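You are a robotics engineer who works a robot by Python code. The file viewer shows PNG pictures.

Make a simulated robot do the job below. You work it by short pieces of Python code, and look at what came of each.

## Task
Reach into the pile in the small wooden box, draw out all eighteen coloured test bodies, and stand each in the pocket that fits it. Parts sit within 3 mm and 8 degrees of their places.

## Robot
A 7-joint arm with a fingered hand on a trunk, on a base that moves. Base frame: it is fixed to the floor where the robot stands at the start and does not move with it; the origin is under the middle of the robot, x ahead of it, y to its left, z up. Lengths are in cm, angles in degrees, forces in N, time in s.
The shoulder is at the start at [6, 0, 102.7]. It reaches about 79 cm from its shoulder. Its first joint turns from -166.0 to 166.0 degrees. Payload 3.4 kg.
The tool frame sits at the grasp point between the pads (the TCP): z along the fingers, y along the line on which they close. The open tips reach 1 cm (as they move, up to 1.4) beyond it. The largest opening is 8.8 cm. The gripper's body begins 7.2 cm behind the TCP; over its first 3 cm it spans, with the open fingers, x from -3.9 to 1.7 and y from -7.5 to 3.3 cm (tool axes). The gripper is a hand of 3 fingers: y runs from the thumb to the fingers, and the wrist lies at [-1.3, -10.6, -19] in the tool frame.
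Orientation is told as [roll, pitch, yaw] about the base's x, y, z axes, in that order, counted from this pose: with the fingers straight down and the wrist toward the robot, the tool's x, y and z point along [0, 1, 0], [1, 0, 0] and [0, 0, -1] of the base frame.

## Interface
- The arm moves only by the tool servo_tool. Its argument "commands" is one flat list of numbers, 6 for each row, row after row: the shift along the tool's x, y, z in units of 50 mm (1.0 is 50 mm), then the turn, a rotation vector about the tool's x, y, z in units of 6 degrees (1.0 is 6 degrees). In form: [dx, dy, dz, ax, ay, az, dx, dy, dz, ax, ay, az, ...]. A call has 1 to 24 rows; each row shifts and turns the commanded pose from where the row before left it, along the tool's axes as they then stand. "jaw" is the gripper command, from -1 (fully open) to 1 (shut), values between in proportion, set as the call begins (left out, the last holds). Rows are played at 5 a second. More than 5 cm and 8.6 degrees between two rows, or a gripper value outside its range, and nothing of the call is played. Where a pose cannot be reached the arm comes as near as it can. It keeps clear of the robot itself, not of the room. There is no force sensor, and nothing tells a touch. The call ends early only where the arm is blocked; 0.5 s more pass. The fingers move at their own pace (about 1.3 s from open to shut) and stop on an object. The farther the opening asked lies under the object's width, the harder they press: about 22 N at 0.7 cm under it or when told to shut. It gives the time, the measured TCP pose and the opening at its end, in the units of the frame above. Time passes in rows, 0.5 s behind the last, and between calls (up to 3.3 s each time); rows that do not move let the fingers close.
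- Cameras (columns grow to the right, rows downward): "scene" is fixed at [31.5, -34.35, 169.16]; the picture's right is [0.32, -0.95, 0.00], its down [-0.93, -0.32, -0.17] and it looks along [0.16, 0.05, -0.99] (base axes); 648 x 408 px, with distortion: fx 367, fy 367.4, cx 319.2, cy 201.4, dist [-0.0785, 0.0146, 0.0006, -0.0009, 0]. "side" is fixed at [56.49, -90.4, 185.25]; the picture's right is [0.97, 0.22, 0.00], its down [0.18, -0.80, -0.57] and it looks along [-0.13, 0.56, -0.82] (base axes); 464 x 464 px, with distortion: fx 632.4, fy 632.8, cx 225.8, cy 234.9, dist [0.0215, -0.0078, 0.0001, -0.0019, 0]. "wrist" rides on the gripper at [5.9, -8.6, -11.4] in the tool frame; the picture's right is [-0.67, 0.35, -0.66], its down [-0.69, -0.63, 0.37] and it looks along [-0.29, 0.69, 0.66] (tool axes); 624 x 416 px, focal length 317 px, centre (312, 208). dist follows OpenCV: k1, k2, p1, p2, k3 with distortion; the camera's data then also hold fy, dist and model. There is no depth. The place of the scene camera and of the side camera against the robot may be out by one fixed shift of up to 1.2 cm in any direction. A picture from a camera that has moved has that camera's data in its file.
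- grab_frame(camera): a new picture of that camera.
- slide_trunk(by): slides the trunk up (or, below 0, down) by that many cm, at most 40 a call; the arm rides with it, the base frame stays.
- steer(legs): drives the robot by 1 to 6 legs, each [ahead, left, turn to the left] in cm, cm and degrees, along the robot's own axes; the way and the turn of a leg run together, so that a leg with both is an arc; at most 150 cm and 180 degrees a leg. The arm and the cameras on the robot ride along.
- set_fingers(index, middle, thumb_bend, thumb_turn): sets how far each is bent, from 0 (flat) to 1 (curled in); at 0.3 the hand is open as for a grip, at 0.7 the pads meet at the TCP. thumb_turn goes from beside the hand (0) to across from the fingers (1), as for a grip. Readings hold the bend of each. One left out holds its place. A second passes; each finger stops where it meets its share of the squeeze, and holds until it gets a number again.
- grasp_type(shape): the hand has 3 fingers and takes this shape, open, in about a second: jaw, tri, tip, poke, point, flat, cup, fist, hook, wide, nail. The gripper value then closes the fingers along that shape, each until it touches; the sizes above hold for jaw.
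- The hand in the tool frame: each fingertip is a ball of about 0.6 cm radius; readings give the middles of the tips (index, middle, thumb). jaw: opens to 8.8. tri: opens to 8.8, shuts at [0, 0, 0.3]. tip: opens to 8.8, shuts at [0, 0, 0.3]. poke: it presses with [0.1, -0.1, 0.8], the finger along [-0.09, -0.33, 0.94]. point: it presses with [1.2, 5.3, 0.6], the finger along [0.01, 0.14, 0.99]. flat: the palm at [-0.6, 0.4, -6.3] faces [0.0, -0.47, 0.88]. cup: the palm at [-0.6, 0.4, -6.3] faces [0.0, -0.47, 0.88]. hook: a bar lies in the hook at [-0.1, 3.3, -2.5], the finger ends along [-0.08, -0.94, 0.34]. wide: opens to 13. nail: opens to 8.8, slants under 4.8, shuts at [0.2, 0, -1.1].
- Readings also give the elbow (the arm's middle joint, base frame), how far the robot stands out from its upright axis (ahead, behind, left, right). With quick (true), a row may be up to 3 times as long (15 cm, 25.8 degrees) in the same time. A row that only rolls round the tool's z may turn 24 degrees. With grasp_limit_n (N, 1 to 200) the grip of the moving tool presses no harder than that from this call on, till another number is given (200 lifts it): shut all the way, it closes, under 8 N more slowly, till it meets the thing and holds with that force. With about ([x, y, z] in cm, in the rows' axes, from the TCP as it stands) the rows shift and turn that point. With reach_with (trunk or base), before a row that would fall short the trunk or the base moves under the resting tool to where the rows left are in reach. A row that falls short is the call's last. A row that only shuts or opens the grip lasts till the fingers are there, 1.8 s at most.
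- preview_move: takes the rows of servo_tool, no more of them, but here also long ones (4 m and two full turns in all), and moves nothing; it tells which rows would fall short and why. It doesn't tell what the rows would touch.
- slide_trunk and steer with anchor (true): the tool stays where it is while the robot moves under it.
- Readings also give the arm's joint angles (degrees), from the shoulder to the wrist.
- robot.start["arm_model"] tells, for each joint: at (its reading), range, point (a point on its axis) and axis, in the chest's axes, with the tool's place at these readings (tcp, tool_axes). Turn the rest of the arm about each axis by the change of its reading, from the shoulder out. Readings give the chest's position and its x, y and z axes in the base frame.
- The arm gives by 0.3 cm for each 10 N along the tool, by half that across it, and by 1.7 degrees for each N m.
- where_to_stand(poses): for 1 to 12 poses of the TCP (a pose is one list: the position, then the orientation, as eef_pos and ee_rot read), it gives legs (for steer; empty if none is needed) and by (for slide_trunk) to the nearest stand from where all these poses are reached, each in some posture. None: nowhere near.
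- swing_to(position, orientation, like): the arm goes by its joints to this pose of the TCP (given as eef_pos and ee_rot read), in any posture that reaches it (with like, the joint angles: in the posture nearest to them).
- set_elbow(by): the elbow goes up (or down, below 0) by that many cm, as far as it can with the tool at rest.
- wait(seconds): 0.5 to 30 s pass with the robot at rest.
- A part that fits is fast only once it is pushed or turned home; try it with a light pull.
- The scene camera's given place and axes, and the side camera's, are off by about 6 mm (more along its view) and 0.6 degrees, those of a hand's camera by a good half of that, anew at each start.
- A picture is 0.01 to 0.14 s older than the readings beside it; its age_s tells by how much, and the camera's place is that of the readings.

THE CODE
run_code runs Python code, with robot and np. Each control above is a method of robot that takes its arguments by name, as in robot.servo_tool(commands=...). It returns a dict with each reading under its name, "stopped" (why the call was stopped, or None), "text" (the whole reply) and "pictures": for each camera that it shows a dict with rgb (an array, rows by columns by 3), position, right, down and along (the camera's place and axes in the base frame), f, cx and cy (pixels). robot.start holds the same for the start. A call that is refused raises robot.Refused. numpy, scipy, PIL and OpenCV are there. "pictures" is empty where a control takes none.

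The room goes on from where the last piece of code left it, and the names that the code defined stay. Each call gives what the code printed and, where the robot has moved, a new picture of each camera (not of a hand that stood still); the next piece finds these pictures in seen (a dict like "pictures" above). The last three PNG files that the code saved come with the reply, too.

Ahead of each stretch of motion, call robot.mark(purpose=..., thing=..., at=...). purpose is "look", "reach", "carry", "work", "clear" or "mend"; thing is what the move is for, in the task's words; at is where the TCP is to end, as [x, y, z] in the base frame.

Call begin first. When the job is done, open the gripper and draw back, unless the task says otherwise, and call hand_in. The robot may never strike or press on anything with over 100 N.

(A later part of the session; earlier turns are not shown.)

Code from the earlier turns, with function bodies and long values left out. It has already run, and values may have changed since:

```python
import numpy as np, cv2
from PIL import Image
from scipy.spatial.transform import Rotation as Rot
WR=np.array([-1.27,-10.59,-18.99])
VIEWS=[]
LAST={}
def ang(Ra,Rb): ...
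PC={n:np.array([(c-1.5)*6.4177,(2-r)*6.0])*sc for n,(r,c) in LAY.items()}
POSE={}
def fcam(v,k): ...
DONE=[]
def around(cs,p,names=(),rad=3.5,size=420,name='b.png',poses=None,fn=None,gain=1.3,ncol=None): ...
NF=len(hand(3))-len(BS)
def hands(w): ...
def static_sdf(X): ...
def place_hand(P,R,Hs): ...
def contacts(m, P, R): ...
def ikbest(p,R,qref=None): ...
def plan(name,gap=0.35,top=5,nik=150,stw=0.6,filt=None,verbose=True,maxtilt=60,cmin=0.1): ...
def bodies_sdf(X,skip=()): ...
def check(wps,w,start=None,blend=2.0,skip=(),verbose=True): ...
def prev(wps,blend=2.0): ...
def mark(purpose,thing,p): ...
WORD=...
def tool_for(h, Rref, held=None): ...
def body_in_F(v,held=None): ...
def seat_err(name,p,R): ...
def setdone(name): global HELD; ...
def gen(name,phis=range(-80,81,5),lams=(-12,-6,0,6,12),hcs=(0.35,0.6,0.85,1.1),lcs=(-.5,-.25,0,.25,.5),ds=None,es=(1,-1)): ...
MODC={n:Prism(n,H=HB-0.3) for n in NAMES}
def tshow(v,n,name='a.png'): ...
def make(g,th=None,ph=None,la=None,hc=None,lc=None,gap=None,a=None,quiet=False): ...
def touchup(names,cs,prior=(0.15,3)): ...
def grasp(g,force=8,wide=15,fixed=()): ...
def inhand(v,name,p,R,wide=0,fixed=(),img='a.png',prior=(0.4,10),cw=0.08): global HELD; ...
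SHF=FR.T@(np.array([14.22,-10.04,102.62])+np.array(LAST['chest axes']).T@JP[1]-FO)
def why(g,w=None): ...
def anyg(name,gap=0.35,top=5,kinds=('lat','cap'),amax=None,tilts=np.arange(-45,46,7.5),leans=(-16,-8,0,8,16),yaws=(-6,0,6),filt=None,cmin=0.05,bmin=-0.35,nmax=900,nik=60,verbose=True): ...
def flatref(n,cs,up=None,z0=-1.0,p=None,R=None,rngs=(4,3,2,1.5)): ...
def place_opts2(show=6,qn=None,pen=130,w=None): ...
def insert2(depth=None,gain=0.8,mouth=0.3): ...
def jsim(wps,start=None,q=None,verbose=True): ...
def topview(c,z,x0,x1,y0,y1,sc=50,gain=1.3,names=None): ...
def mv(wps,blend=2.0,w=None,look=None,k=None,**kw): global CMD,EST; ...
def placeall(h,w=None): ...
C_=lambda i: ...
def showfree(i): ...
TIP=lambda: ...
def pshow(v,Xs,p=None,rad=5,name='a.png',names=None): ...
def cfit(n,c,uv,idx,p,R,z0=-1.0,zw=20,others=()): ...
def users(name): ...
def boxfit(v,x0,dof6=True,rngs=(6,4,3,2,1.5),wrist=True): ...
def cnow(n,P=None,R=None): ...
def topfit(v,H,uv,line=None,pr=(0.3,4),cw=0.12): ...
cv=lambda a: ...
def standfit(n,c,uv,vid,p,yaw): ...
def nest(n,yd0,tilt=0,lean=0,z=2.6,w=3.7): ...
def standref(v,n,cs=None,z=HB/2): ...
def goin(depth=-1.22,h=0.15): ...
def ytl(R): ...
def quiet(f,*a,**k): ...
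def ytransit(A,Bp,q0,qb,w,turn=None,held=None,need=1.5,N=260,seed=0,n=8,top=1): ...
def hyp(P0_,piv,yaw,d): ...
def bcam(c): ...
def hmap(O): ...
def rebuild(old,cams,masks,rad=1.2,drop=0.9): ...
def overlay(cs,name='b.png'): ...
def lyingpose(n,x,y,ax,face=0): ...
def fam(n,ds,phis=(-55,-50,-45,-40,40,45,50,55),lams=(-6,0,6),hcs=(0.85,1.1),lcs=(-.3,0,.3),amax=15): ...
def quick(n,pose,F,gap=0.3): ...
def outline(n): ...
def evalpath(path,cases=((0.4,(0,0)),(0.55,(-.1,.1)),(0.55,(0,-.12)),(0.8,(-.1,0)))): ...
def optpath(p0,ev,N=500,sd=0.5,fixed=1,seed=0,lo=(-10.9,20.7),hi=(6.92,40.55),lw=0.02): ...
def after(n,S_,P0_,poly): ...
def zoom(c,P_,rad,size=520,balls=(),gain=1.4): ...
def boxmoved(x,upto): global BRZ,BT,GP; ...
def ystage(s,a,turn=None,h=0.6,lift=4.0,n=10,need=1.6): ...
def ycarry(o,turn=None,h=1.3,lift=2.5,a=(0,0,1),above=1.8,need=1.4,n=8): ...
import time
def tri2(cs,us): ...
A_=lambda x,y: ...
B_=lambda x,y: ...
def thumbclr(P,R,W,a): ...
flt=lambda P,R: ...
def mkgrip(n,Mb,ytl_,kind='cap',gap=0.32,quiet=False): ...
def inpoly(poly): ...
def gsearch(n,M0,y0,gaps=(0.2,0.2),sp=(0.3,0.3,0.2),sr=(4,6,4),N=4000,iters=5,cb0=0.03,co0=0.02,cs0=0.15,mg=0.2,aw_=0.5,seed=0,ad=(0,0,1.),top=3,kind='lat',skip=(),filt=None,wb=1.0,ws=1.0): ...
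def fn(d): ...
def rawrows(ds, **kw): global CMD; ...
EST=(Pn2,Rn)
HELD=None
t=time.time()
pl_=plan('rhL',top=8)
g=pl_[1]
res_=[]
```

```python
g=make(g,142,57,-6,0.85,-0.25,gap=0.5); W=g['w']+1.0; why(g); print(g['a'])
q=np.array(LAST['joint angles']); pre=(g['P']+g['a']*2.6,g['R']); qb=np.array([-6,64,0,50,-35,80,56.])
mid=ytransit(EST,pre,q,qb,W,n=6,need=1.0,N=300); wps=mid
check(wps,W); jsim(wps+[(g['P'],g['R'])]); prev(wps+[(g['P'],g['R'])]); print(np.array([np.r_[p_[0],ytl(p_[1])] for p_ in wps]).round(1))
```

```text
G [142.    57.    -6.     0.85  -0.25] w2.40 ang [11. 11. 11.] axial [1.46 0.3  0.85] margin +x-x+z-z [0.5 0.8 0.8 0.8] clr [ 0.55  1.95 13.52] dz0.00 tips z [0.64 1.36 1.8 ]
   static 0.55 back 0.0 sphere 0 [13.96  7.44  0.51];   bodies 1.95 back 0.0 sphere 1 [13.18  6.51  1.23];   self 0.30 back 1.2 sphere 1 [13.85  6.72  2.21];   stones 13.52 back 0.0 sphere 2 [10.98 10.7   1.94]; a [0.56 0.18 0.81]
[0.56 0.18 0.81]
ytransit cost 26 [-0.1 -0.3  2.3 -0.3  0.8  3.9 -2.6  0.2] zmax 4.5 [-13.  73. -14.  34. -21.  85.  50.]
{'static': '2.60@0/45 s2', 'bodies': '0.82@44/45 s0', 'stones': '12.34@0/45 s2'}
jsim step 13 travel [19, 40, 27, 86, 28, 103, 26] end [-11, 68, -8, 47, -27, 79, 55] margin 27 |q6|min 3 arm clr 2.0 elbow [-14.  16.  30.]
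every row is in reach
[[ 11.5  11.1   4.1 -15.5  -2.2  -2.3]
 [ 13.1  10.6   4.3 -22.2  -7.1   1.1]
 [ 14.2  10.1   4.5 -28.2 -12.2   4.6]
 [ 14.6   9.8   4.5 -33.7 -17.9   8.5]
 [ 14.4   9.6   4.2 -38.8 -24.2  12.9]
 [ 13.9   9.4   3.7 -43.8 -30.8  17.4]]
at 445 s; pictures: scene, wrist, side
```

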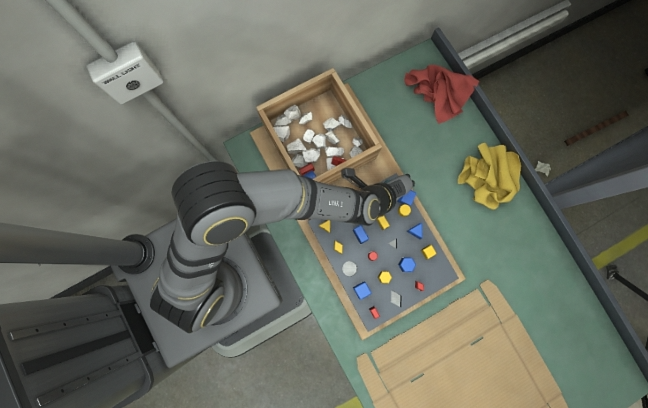

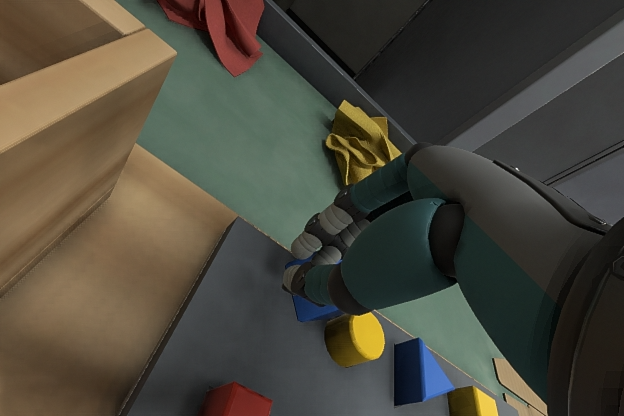

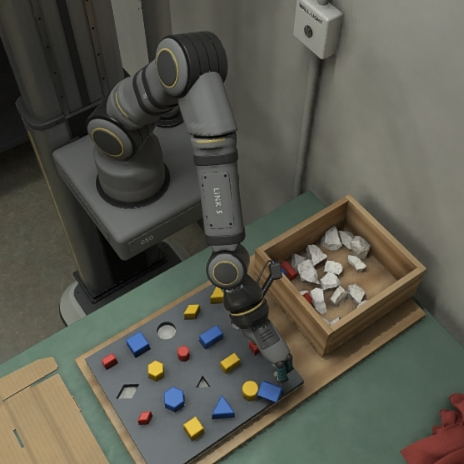

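```python
g['a']=np.array([0.42,0.05,0.9]); g['a']/=np.linalg.norm(g['a']); why(g); pre=(g['P']+g['a']*2.3,g['R'])
wps=[(p_+(pre[0]-mid[-1][0])*(i+1)/6,R_) for i,(p_,R_) in enumerate(mid)]; c=check(wps,W); jsim(wps); print(prev(wps))
TARGET='rhL'; mark('mend',WORD['rhL'],g['P']); v=mv(wps,w=W,look='pre rhL'); flatref('rhL',[v['cam'],fcam(v,'side'),fcam(v,'scene')],z0=0.0,rngs=(6,4,3,2,1.5)); tshow(v,'rhL')
```

```text
static 0.55 back 0.0 sphere 0 [13.96  7.44  0.51];   bodies 1.95 back 0.0 sphere 1 [13.18  6.51  1.23];   self 0.27 back 2.0 sphere 0 [14.8   7.54  2.32];   stones 13.52 back 0.0 sphere 2 [10.98 10.7   1.94]; a [0.42 0.05 0.91]
{'static': '2.60@0/45 s2', 'bodies': '0.40@44/45 s0', 'stones': '12.34@0/45 s2'}
jsim step 14 travel [18, 38, 23, 80, 23, 100, 17] end [-12, 70, -12, 39, -23, 83, 51] margin 27 |q6|min 4 arm clr 2.0 elbow [-13.  16.  29.]
every row is in reach
None
rows 9 t 447.3 at [13.48  9.17  3.61] err [ 0.02  0.13 -0.07] deg 0.29 w 3.19 q [-10, 69, -7, 40, -28, 83, 53]
loc n=153/153 F [13.54  9.16  3.53] vs reading [ 0.02  0.02 -0.08] sd [0.08 0.11 0.08]
view 183 true-est [ 0.08  0.12 -0.15] true-CMD [ 0.08  0.12 -0.11]
rhL [11.37  8.56  1.19] moved [-0.11  0.1  -0.  ] axis [0.83 0.56 0.  ] [(166, 245), (123, 242), (137, 239)]
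tips [[0.48, 2.24, 0.33], [-0.88, 2.22, 0.41], [-0.02, -2.38, 0.38]]
at 447 s; pictures: scene, wrist, side, a.png
```

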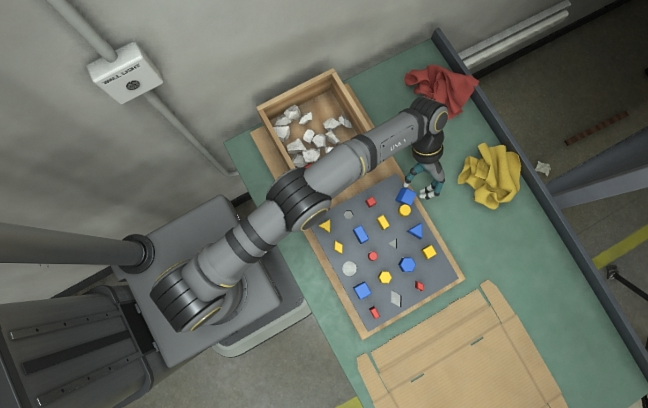

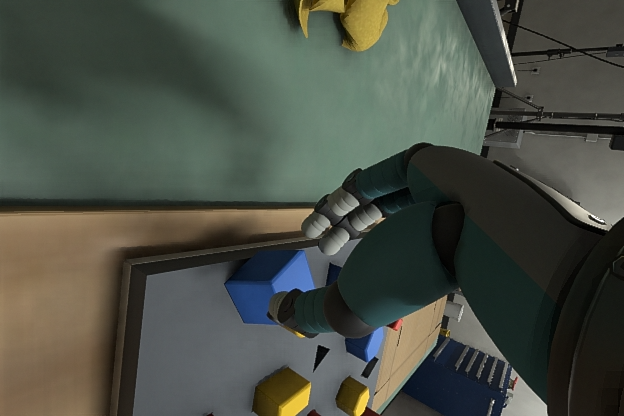

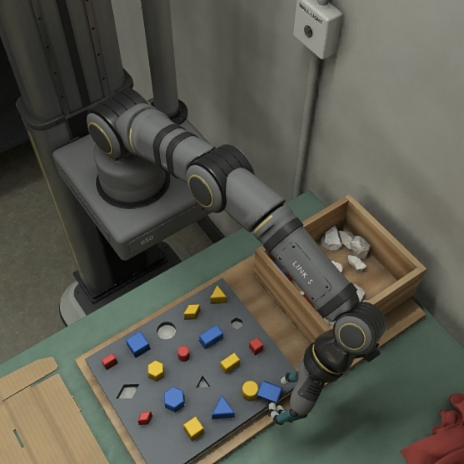

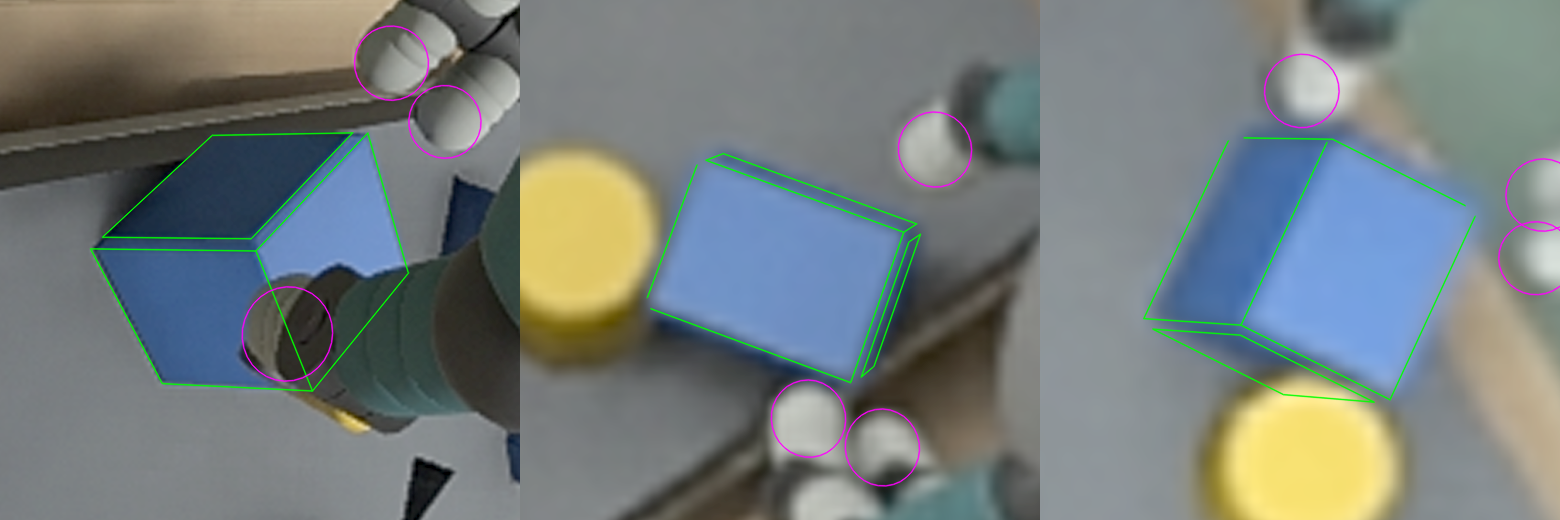

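```python
g=make(g); wps=[(g['P']+g['a']*1.0,g['R'],1.5),(g['P'],g['R'],1.0)]; check(wps,W,skip=['rhL'],blend=1)
v=mv(wps,blend=1,look='at rhL'); print('off plan',g['R'].T@(EST[0]-g['P']),'%.1f deg'%ang(EST[1],g['R'])); flatref('rhL',[v['cam'],fcam(v,'side'),fcam(v,'scene')],z0=0.0); cnow('rhL'); tshow(v,'rhL')
```

```text
G [142.    57.    -6.     0.85  -0.25] w2.40 ang [11. 11. 11.] axial [1.46 0.3  0.85] margin +x-x+z-z [0.5 0.8 0.8 0.8] clr [ 0.46  1.88 13.41] dz0.00 tips z [0.64 1.36 1.8 ]
{'static': '0.46@14/15 s0', 'bodies': '1.88@14/15 s1', 'stones': '13.41@14/15 s2'}
rows 3 t 448.6 at [12.41  8.94  1.49] err [ 0.04 -0.09 -0.1 ] deg 0.43 w 3.19 q [-11, 67, -7, 48, -28, 78, 55]
loc n=150/150 F [12.39  9.12  1.49] vs reading [ 0.03  0.19 -0.04] sd [0.08 0.12 0.07]
view 184 true-est [ 0.02  0.1  -0.11] true-CMD [ 0.05  0.13 -0.14]
off plan [ 0.13 -0.03  0.06] 0.2 deg
rhL [11.35  8.54  1.19] moved [-0.02 -0.02  0.01] axis [0.83 0.56 0.  ] [(98, 248), (109, 242), (114, 239)]
w 2.40 ang [11. 11. 11.] contacts [[13.57, 8.06, 0.54], [12.8, 7.11, 1.25], [11.15, 10.49, 1.7]]
tips [[0.48, 2.24, 0.33], [-0.88, 2.22, 0.41], [-0.02, -2.38, 0.38]]
at 449 s; pictures: scene, wrist, side, a.png
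```

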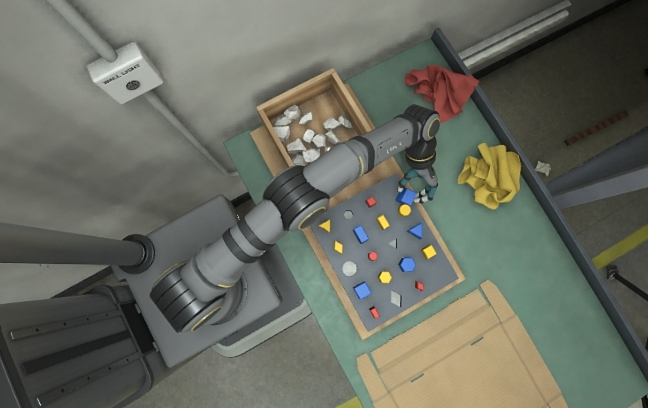

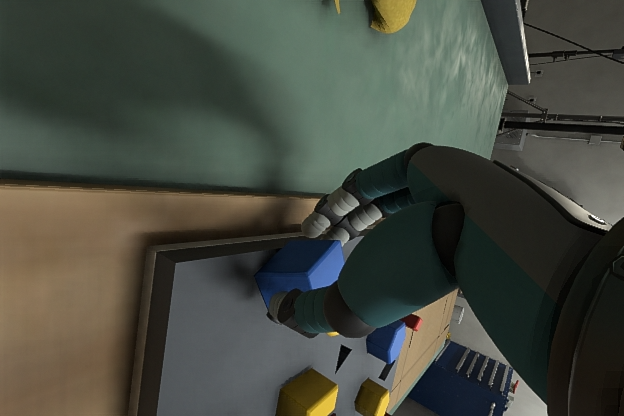

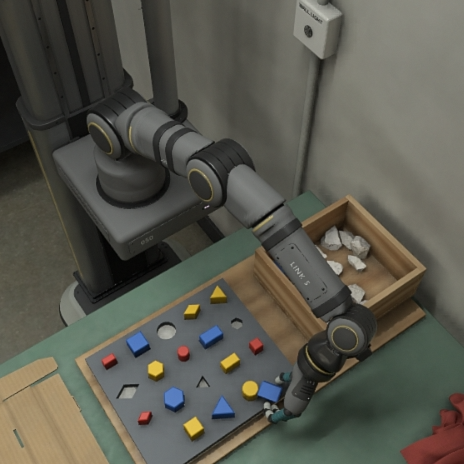

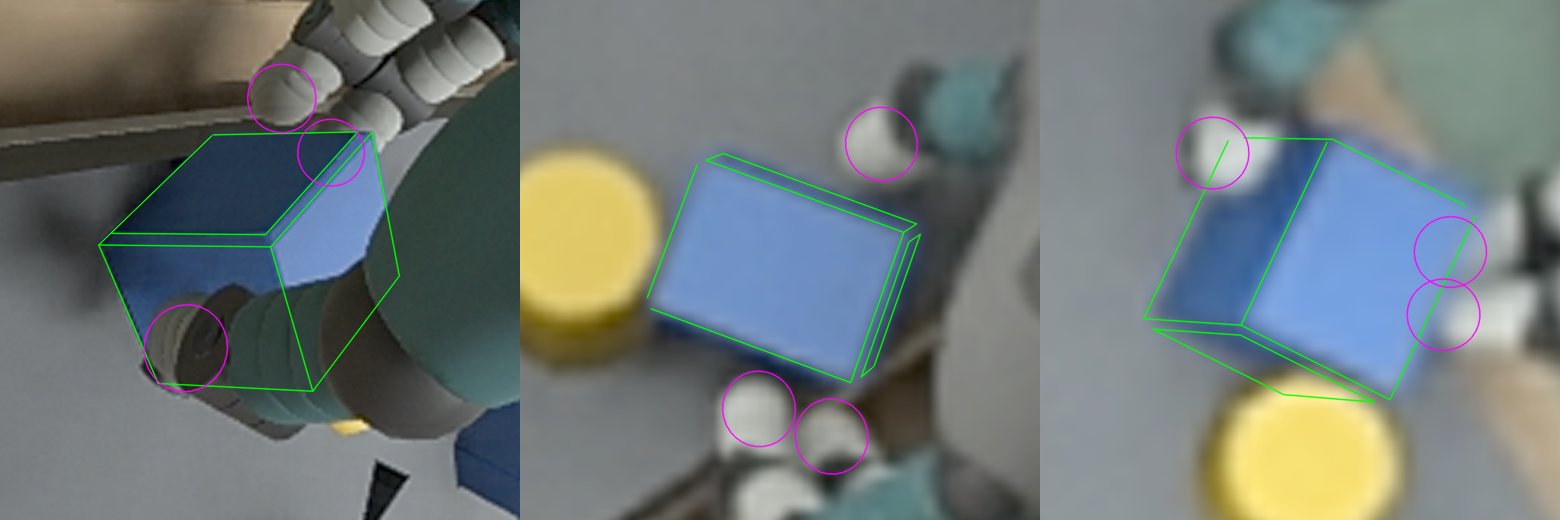

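```python
mv([(g['P']+[-0.03,-0.02,0],g['R'],0.5)],w=2.9); v=grasp(g,10,wide=8,fixed=('side','scene'))
po=place_opts2(qn=np.array([0,35,15,120,30,-35,-70.]),w=LAST['width']+1.0)
```

```text
rows 2 t 449.3 at [12.41  9.05  1.62] err [0.07 0.04 0.03] deg 0.35 w 2.85 q [-11, 67, -7, 48, -28, 78, 55]
grip t 450.4 w 2.13 [[0.48, 1.56, 0.35], [-0.87, 1.67, 0.29], [-0.04, -1.61, 0.25]] [0.61, 0.61, 0.6, 1.0]
loc n=151/155 F [12.4   9.12  1.67] vs reading [0.01 0.07 0.02] sd [0.08 0.12 0.07]
view 185 true-est [0.06 0.11 0.08] true-CMD [ 0.11  0.24 -0.07]
inhand [-0.73 -0.02  0.97] shift [ 0.01  0.03 -0.09] rot [-0.37  0.96  1.21] [(175, 248), (71, 242), (107, 239)] gaps [ 0.06  0.02 -0.14]
tips in body [[-1.46, 1.13, 1.53], [-0.99, 1.79, 0.39], [1.35, -0.92, 0.91]] axis in tool [ 0.83  0.07 -0.56] tips [[0.48, 1.56, 0.35], [-0.87, 1.67, 0.29], [-0.04, -1.61, 0.25]]
k 1 cost 317 clr 0.66 (far 3.5 bodies 0.7) ydir -42 tilt 56 turn 89 [61, 44, -1, 122, 109, 61, -100]
depth -1.22
at 450 s; pictures: scene, wrist, side, a.png
```

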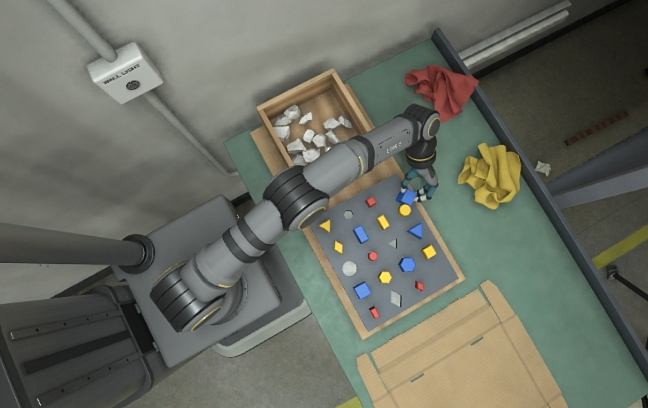

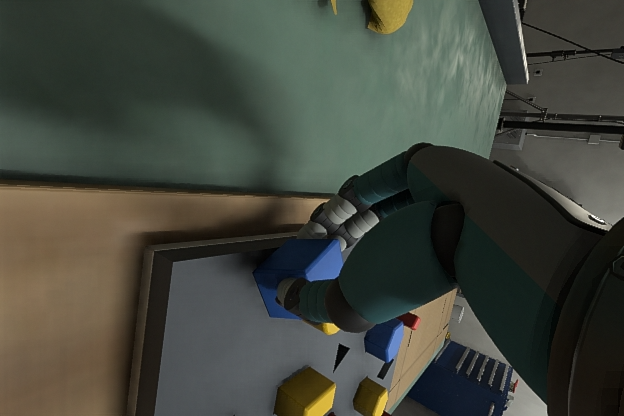

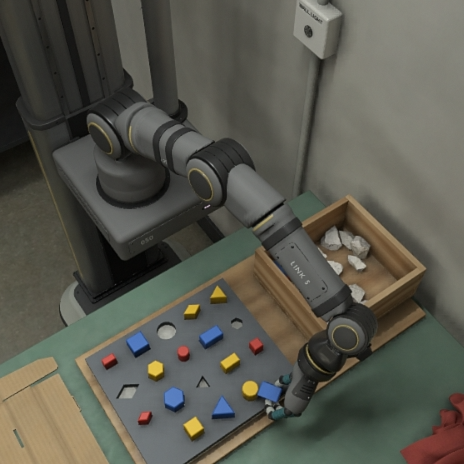

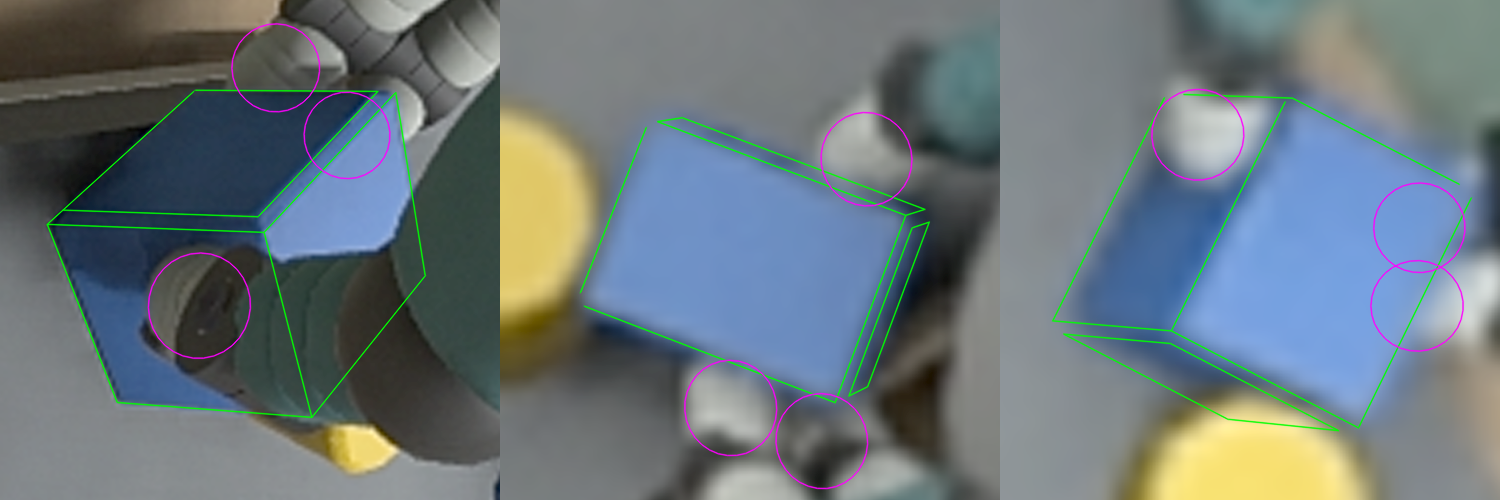

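```python
o=dict(po[0]); o['q']=np.array([61,44,-1,122,-71,-61,80.]); wps=ycarry(o,lift=3.0,a=(0.1,0.1,1),n=12,need=1.6); print(np.array([np.r_[p_[0],ytl(p_[1])] for p_ in wps]).round(1))
```

```text
ytransit cost 43 [ 0.3  0.   0.9 -1.2  3.3 -0.6 -4.4 -0. ] zmax 8.5 [ 59.  35.  -2. 125. -74. -60.  86.]
{'static': '0.48@0/80 s0', 'bodies': '1.73@0/80 s1', 'stones': '13.74@0/80 s21', 'held': [0.2, 0.6, 1.2, 1.6, 2.1, 2.5, 2.9, 3.1, 5.0, 4.8, 2.4, 1.9, 2.0, 1.7, 2.0, 1.3]}
jsim step 16 travel [70, 74, 28, 90, 48, 144, 37] end [56, 39, -5, 124, -72, -63, 84] margin 16 |q6|min 2 arm clr 2.0 elbow [-28.  -5.  42.]
every row is in reach
rows 16
[[ 12.5   9.2   2.7 -43.1 -30.6  17.6]
 [ 12.7   9.4   4.6 -43.1 -30.6  17.6]
 [ 12.4   8.5   5.6 -42.5 -23.6  14.4]
 [ 11.8   7.1   6.5 -41.9 -16.6  11.3]
 [ 11.    5.6   7.3 -41.3  -9.5   8.3]
 [ 10.    3.9   7.9 -40.7  -2.4   5.5]
 [  8.9   2.1   8.3 -40.1   4.7   3. ]
 [  7.5   0.2   8.5 -39.5  11.9   0.8]
 [  6.   -1.7   8.5 -38.9  19.1  -1.2]
 [  4.4  -3.6   8.3 -38.3  26.4  -2.8]
 [  2.6  -5.6   7.9 -37.7  33.7  -4.2]
 [  0.7  -7.7   7.3 -37.1  41.1  -5.4]
 [ -1.3  -9.7   6.7 -36.5  48.5  -6.4]
 [ -3.4 -11.9   6.  -35.8  55.8  -7.3]
 [ -3.4 -11.9   4.2 -35.8  55.8  -7.3]]
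at 450 s; pictures: scene, wrist, side
```

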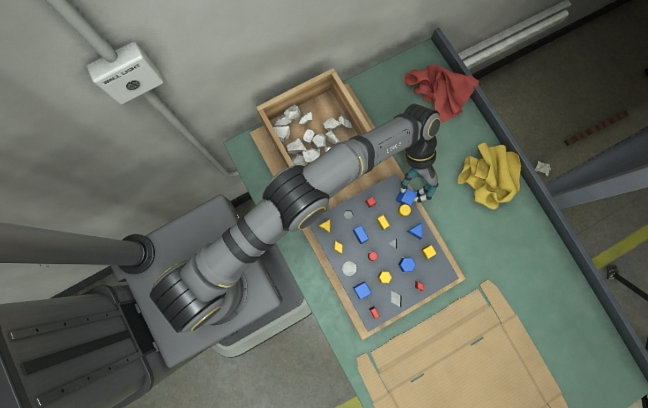

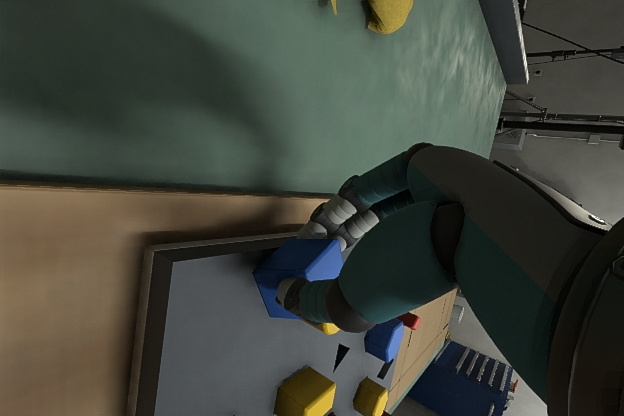

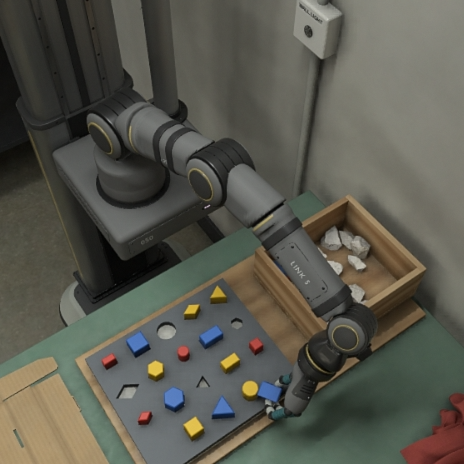

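```python
mark('carry',WORD['rhL'],tool_for(-1.22,o['R'])[0]); v=mv(wps,look='hover rhL'); inhand(v,*HELD,wide=8,fixed=('side','scene'),cw=0.15,prior=(0.2,6)); seat_err('rhL',*body_in_F(v)); print(LAST['fingertips'])
```

```text
rows 16 t 454.2 at [ -3.33 -11.91   4.25] err [ 0.09 -0.02  0.01] deg 0.20 w 2.09 q [77, 40, 16, 124, -77, -51, 80]
loc n=294/322 F [ -3.51 -11.99   4.45] vs reading [-0.09  0.02  0.14] sd [0.04 0.02 0.05]
view 186 true-est [-0.09 -0.09  0.2 ] true-CMD [-0.05  0.    0.18]
inhand [-0.79  0.06  1.03] shift [-0.06  0.08  0.06] rot [-1.19 -1.26 -0.06] [(170, 245), (113, 251), (91, 251)] gaps [ 0.02 -0.03 -0.06]
rhL foot off [-0.01 -0.18] foot z 1.43 tilt 1.4 yaw 1.3
[[0.5, 1.61, 0.25], [-0.87, 1.67, 0.29], [-0.04, -1.61, 0.25]]
at 454 s; pictures: scene, wrist, side, a.png
```

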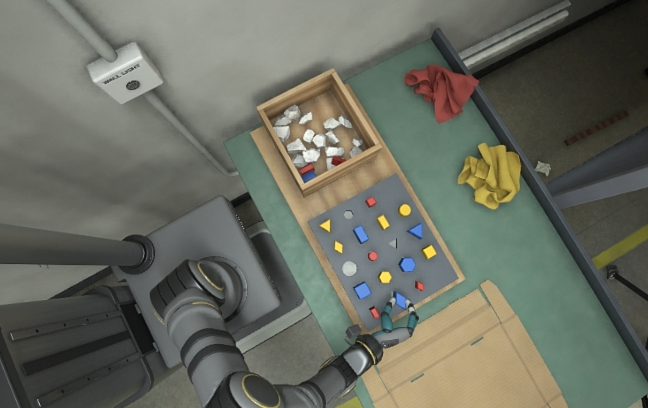

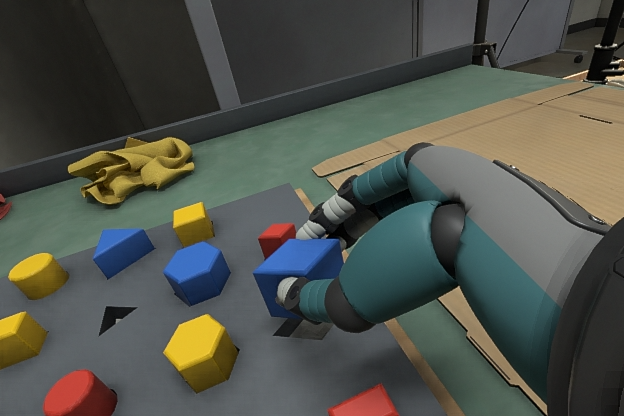

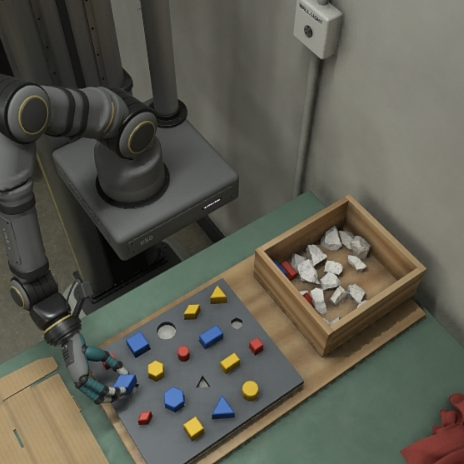

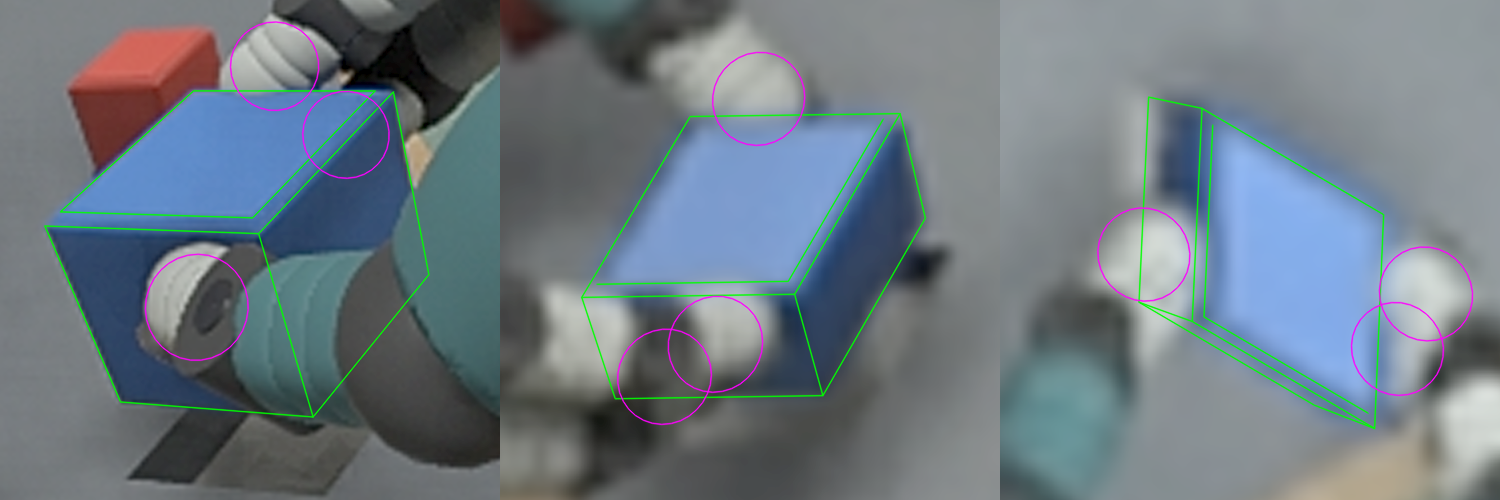

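```python
v=insert2()
```

```text
corr [ 0.01  0.1  -1.14] 1.9 deg
rows 3 t 455.2 at [ -3.45 -11.85   3.15] err [ 0.05  0.04 -0.16] deg 0.19 w 2.09 q [77, 43, 16, 122, -80, -52, 81]
loc n=343/361 F [ -3.4  -11.75   3.3 ] vs reading [0.07 0.11 0.11] sd [0.04 0.02 0.04]
view 187 true-est [ 0.1   0.14 -0.01] true-CMD [0.06 0.14 0.13]
peek shift [0.   0.02 0.02] rot [-0.27  0.52 -0.49] [(165, 248)] median px 0.13
rhL foot off [0.09 0.14] foot z 0.29 tilt 0.0 yaw 0.0
{'static': '0.41@24/25 s1', 'bodies': '0.68@24/25 s21', 'stones': '35.08@24/25 s2', 'held': [0.2, -0.0, -0.5, -0.9, -1.2]}
rows 5 t 456.7 at [ -3.53 -11.89   1.61] err [-0.03 -0.   -0.18] deg 0.35 w 2.04 q [78, 46, 16, 120, -80, -52, 79]
loc n=319/332 F [ -3.56 -11.86   1.82] vs reading [-0.01  0.09  0.16] sd [0.03 0.02 0.04]
view 188 true-est [-0.06  0.03  0.03] true-CMD [-0.01  0.14  0.14]
peek shift [ 0.01  0.   -0.02] rot [-1.19  2.24 -1.43] [(144, 248)] median px 0.47
rhL foot off [-0.06  0.03] foot z -1.19 tilt 0.1 yaw 0.1
at 457 s; pictures: scene, wrist, side, b.png
```

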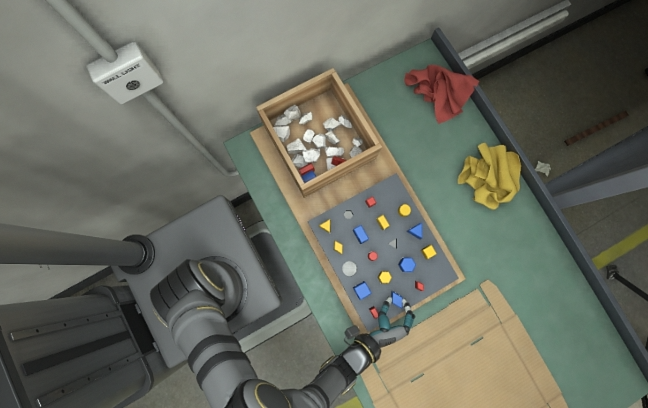

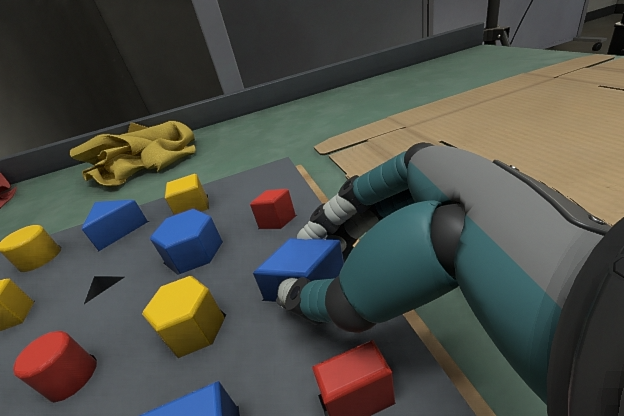

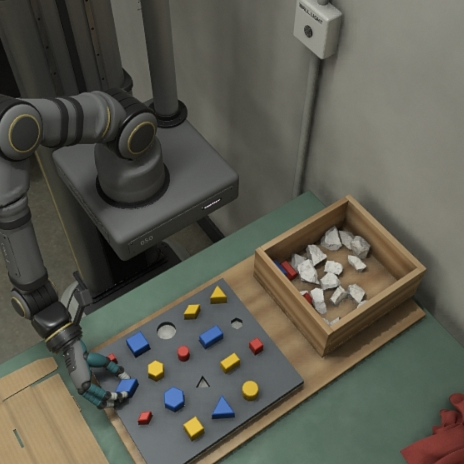

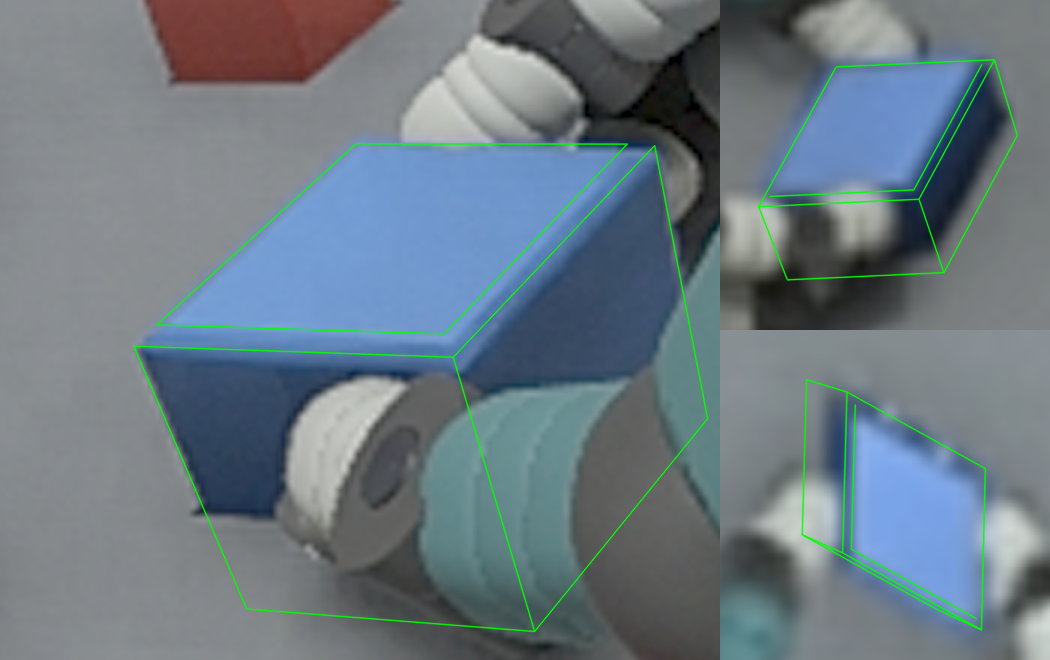

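```python
setdone('rhL')
around([fcam(v,'scene'),fcam(v,'side')],frombox([-4.5,24,0.5]),['triS','hexS','cirL'],8,760,'a.png',gain=1.3)
Image.fromarray(np.hstack([topview(bcam(fcam(v,'scene')),0.5,-12,8,19.5,41.5,38,1.1),topview(bcam(fcam(v,'side')),0.5,-12,8,19.5,41.5,38,1.1)])).save('c.png')
keepP=dict(POSE); touchup(['triS','hexS','cirL'],[fcam(v,'scene'),fcam(v,'side')],prior=(0.3,5)); POSE.update(keepP)
o=anyg('triS',gap=0.25,kinds=('cap',))
```

```text
triS [ 0.08  0.08 -0.06] 3.2 [(72, 141), (35, 198)] zmin 0.31
hexS [-0.16  0.18 -0.28] 1.6 [(22, 207), (105, 209)] zmin -1.30
cirL [-0.04 -0.05  0.12] 3.0 [(30, 126), (25, 126)] zmin -0.96
triS cap s-0.05 P [ 1.51 24.68  1.64] w3.27 ang [10, 10, 1] 23 clr [ 0.13  3.8  -0.37  0.11] ydir142 tilt-16 lean-6 axis [-0.1   0.98 -0.14] [-13, 59, 3, 62, 14, 89, -124]
triS cap s-0.08 P [ 1.52 24.71  1.84] w3.23 ang [10, 10, 12] 34 clr [ 0.2   3.8  -0.21  0.08] ydir142 tilt-23 lean-5 axis [-0.1   0.98 -0.14] [-15, 67, 1, 50, 14, 99, -119]
triS cap s-0.15 P [ 1.3  24.58  1.83] w3.33 ang [16, 17, 13] 36 clr [ 0.15  3.8  -0.28  0.16] ydir146 tilt-24 lean-13 axis [-0.1   0.96 -0.28] [-19, 62, 0, 57, 9, 93, -118]
triS cap s-0.19 P [ 1.3  24.53  1.63] w3.39 ang [17, 15, 5] 19 clr [ 0.05  3.8  -0.43  0.17] ydir144 tilt-17 lean-14 axis [-0.1   0.96 -0.28] [-16, 55, 2, 69, 9, 82, -121]
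triS cap s-0.45 P [ 1.43 24.65  1.41] w3.39 ang [14, 8, 9] 21 clr [ 0.09  3.8  -0.72  0.11] ydir140 tilt-2 lean-16 axis [-0.1   0.96 -0.28] [-10, 44, 6, 86, 13, 64, -131]
at 457 s; pictures: a.png, c.png
```

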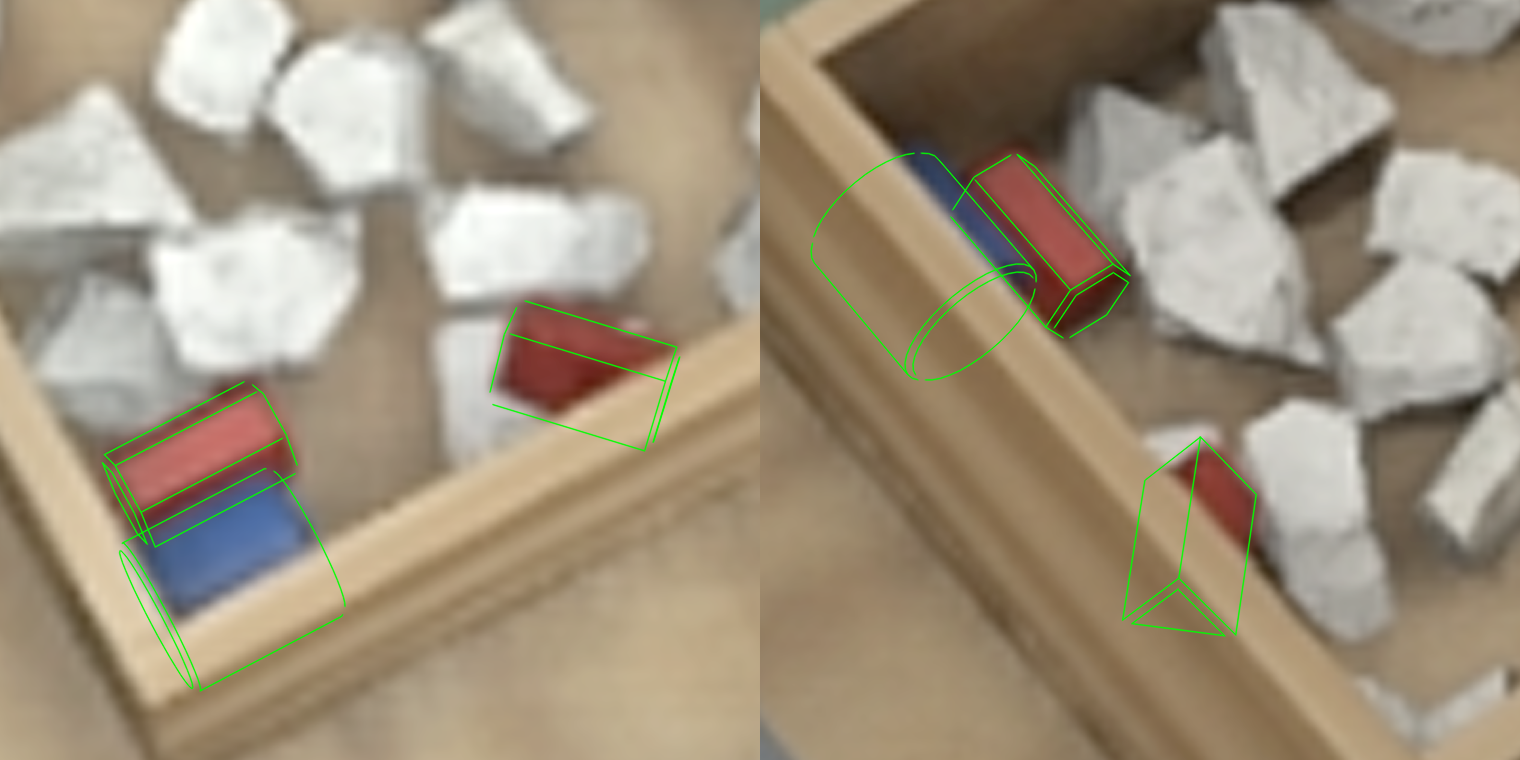

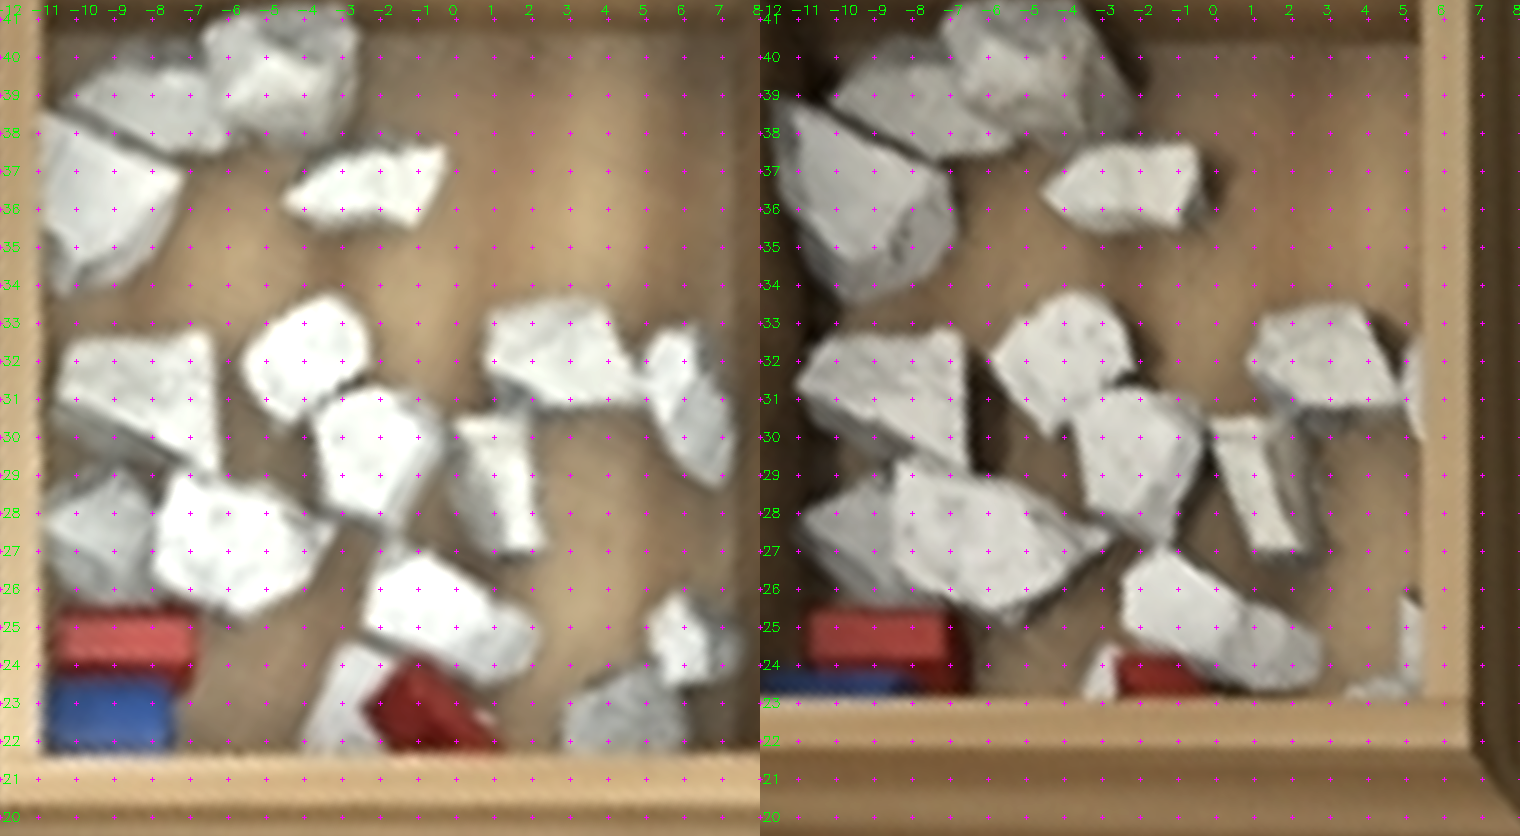

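```python
for i in range(131,141): print(i,VIEWS[i]['tag'],ytl(VIEWS[i]['F'][1]).round(),VIEWS[i]['tips'].tolist())
print(MODC['triS'].pg.round(2),MODC['triS'].N[:3].round(2),PC['triS'])
m=MODC['triS']; hT=m.h[0]
def nestb(j,ph,la=0,hc=0.85,de=0):
    # body frame, hand at the +z end, fingers astride vertex j
    V=m.pg[j]; th=np.degrees(np.arctan2(V[1],V[0]))+de; y=np.array([np.cos(np.radians(th)),np.sin(np.radians(th)),0]); z0=np.array([0,0,-1.]); x0=np.cross(y,z0); z=np.cos(np.radians(ph))*z0+np.sin(np.radians(ph))*x0
    R=np.c_[np.cross(y,z),y,z]@Rot.from_euler('x',la,degrees=True).as_matrix(); P=np.r_[V,hc]-R@np.array([-0.2,1.0,0.32]); Pb,w,a,C,yy=contacts(m,P[None],R[None]); return Pb[0],R,w[0],a[0],C[0],yy[0]
for ph in (0,15,25,35):
    Pb,R,w,a,C,yy=nestb(0,ph); print(ph,w.round(2),a.round(),C.round(2).tolist(),yy.round(2))
```

```text
131 at triM [ 67. -40. -32.] [[0.52, 2.18, 0.37], [-0.86, 2.33, 0.26], [-0.01, -2.26, 0.18]]
132 grip [ 67. -40. -32.] [[0.46, 1.64, 0.43], [-0.94, 1.72, 0.35], [0.02, -1.8, 0.29]]
133 hover triM [98. 47. -2.] [[0.47, 1.69, 0.35], [-0.94, 1.6, 0.3], [0.02, -1.9, 0.24]]
134 mouth triM [100.  46.  -1.] [[0.47, 1.69, 0.35], [-0.94, 1.6, 0.3], [0.02, -1.9, 0.24]]
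135 in triM [100.  46.  -1.] [[0.46, 1.03, 0.44], [-0.92, 0.61, 0.39], [-0.01, -1.13, 0.25]]
136 regrip triM [139.  -3.  -0.] [[0.47, 2.83, 0.44], [-0.87, 2.97, 0.31], [0.0, -2.85, 0.19]]
137 at triM [141.  -3.  -0.] [[0.49, 2.18, 0.38], [-0.89, 2.26, 0.3], [0.03, -2.16, 0.2]]
138 grip [141.  -3.  -0.] [[0.55, 1.16, 0.39], [-0.99, 0.76, 0.48], [-0.01, -1.97, 0.27]]
139 mouth triM [152.  -3.  -0.] [[0.55, 0.94, 0.35], [-0.87, 0.81, 0.39], [0.0, -1.75, 0.24]]
140 in triM [152.  -2.   1.] [[0.55, 0.94, 0.35], [-1.01, 0.77, 0.39], [0.0, -1.75, 0.24]]
[[ 1.16  0.67]
 [-1.16  0.67]
 [-0.   -1.34]] [[ 0.    1.    0.  ]
 [-0.87 -0.5   0.  ]
 [ 0.87 -0.5   0.  ]] [3.11 0.  ]
0 1.27 [60. 60.  0.] [[0.74, 1.25, 0.88], [1.46, 0.04, 0.9], [-1.2, -0.43, 0.86]] [1.22 1.24 1.3 ]
15 1.31 [60. 60.  0.] [[0.81, 1.25, 1.06], [1.47, 0.06, 0.72], [-1.19, -0.43, 0.92]] [1.26 1.24 1.32]
25 1.38 [60. 60.  0.] [[0.9, 1.25, 1.18], [1.51, 0.11, 0.6], [-1.18, -0.45, 0.96]] [1.3  1.26 1.35]
35 1.49 [60. 60.  0.] [[1.03, 1.25, 1.28], [1.56, 0.21, 0.49], [-1.17, -0.47, 0.99]] [1.37 1.3  1.4 ]
at 457 s; pictures: none, as the robot has not moved
```

```python
def lyingT(x,y,yaw):  # triS on face 0, +z (top end, hand side) toward yaw
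    a=np.array([np.cos(np.radians(yaw)),np.sin(np.radians(yaw)),0]); dn=np.array([0,0,-1.]); return np.array([x,y,hT]),np.c_[np.cross(dn,a),dn,a]
others=[n for n in POSE if n not in DONE]; NB={(j,ph,la):nestb(j,ph,la) for j in(0,1) for ph in(-30,-25,-20,-15,-10,10,15,20,25,30) for la in(-10,0,10)}
def rimspots(marg=0.35):
    o=[]
    for x in np.arange(-12,12.1,1.5): o+=[(x,-15.05+marg,-90),(x,15.05-marg,90)]
    for y in np.arange(-14,14.1,1.5): o+=[(-12.85+marg,y,180),(12.95-marg,y,0)]
    return o
cand=[]
for x,y,out_ in rimspots():
    for dy in range(-105,106,15):
        p,T=lyingT(x,y,out_+dy); V=m.V@T.T+p
        if bodies_sdf(V,others).min()<1.2 or min(np.linalg.norm(p[:2]-PC[k]) for k in others)<3.3: continue
        for (j,ph,la),(Pb,R,w,a,C,yy) in NB.items():
            Rw=T@R; Pw=T@Pb+p
            if Rw[2,2]>-0.05: continue
            d=np.linalg.norm(Pw+Rw@WR-SHF)
            if d>55 or d<22: continue
            cand.append((x,y,out_+dy,j,ph,la,Pw,Rw,w))
print(len(cand)); Pw=np.array([c[6] for c in cand]); Rw=np.array([c[7] for c in cand]); ww=np.array([c[8] for c in cand]); CL=[]
for i in range(0,len(cand),2000):
    c=np.full((len(Pw[i:i+2000]),3),9.)
    for dw in (0,1.1):
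        Hs=hands(ww[i:i+2000]+dw); X=place_hand(Pw[i:i+2000],Rw[i:i+2000],Hs); r=Hs[...,3]; st=static_sdf(X)-r; bd=bodies_sdf(X,others)-r; c=np.minimum(c,np.c_[st[:,:NF].min(1),st[:,NF:].min(1),bd.min(1)])
    CL.append(c)
CL=np.vstack(CL); ok=np.nonzero((CL[:,0]>0.2)&(CL[:,1]>1.2)&(CL[:,2]>0.5))[0]; print(len(ok))
import collections; print(collections.Counter((abs(cand[i][4]),cand[i][5]) for i in ok))
```

```text
5612
403
Counter({(30, 0): 46, (30, -10): 45, (25, -10): 42, (25, 0): 35, (20, 0): 31, (20, -10): 30, (30, 10): 28, (15, -10): 25, (25, 10): 24, (20, 10): 21, (15, 0): 20, (10, 0): 20, (15, 10): 18, (10, -10): 18})
at 457 s; pictures: none, as the robot has not moved
```

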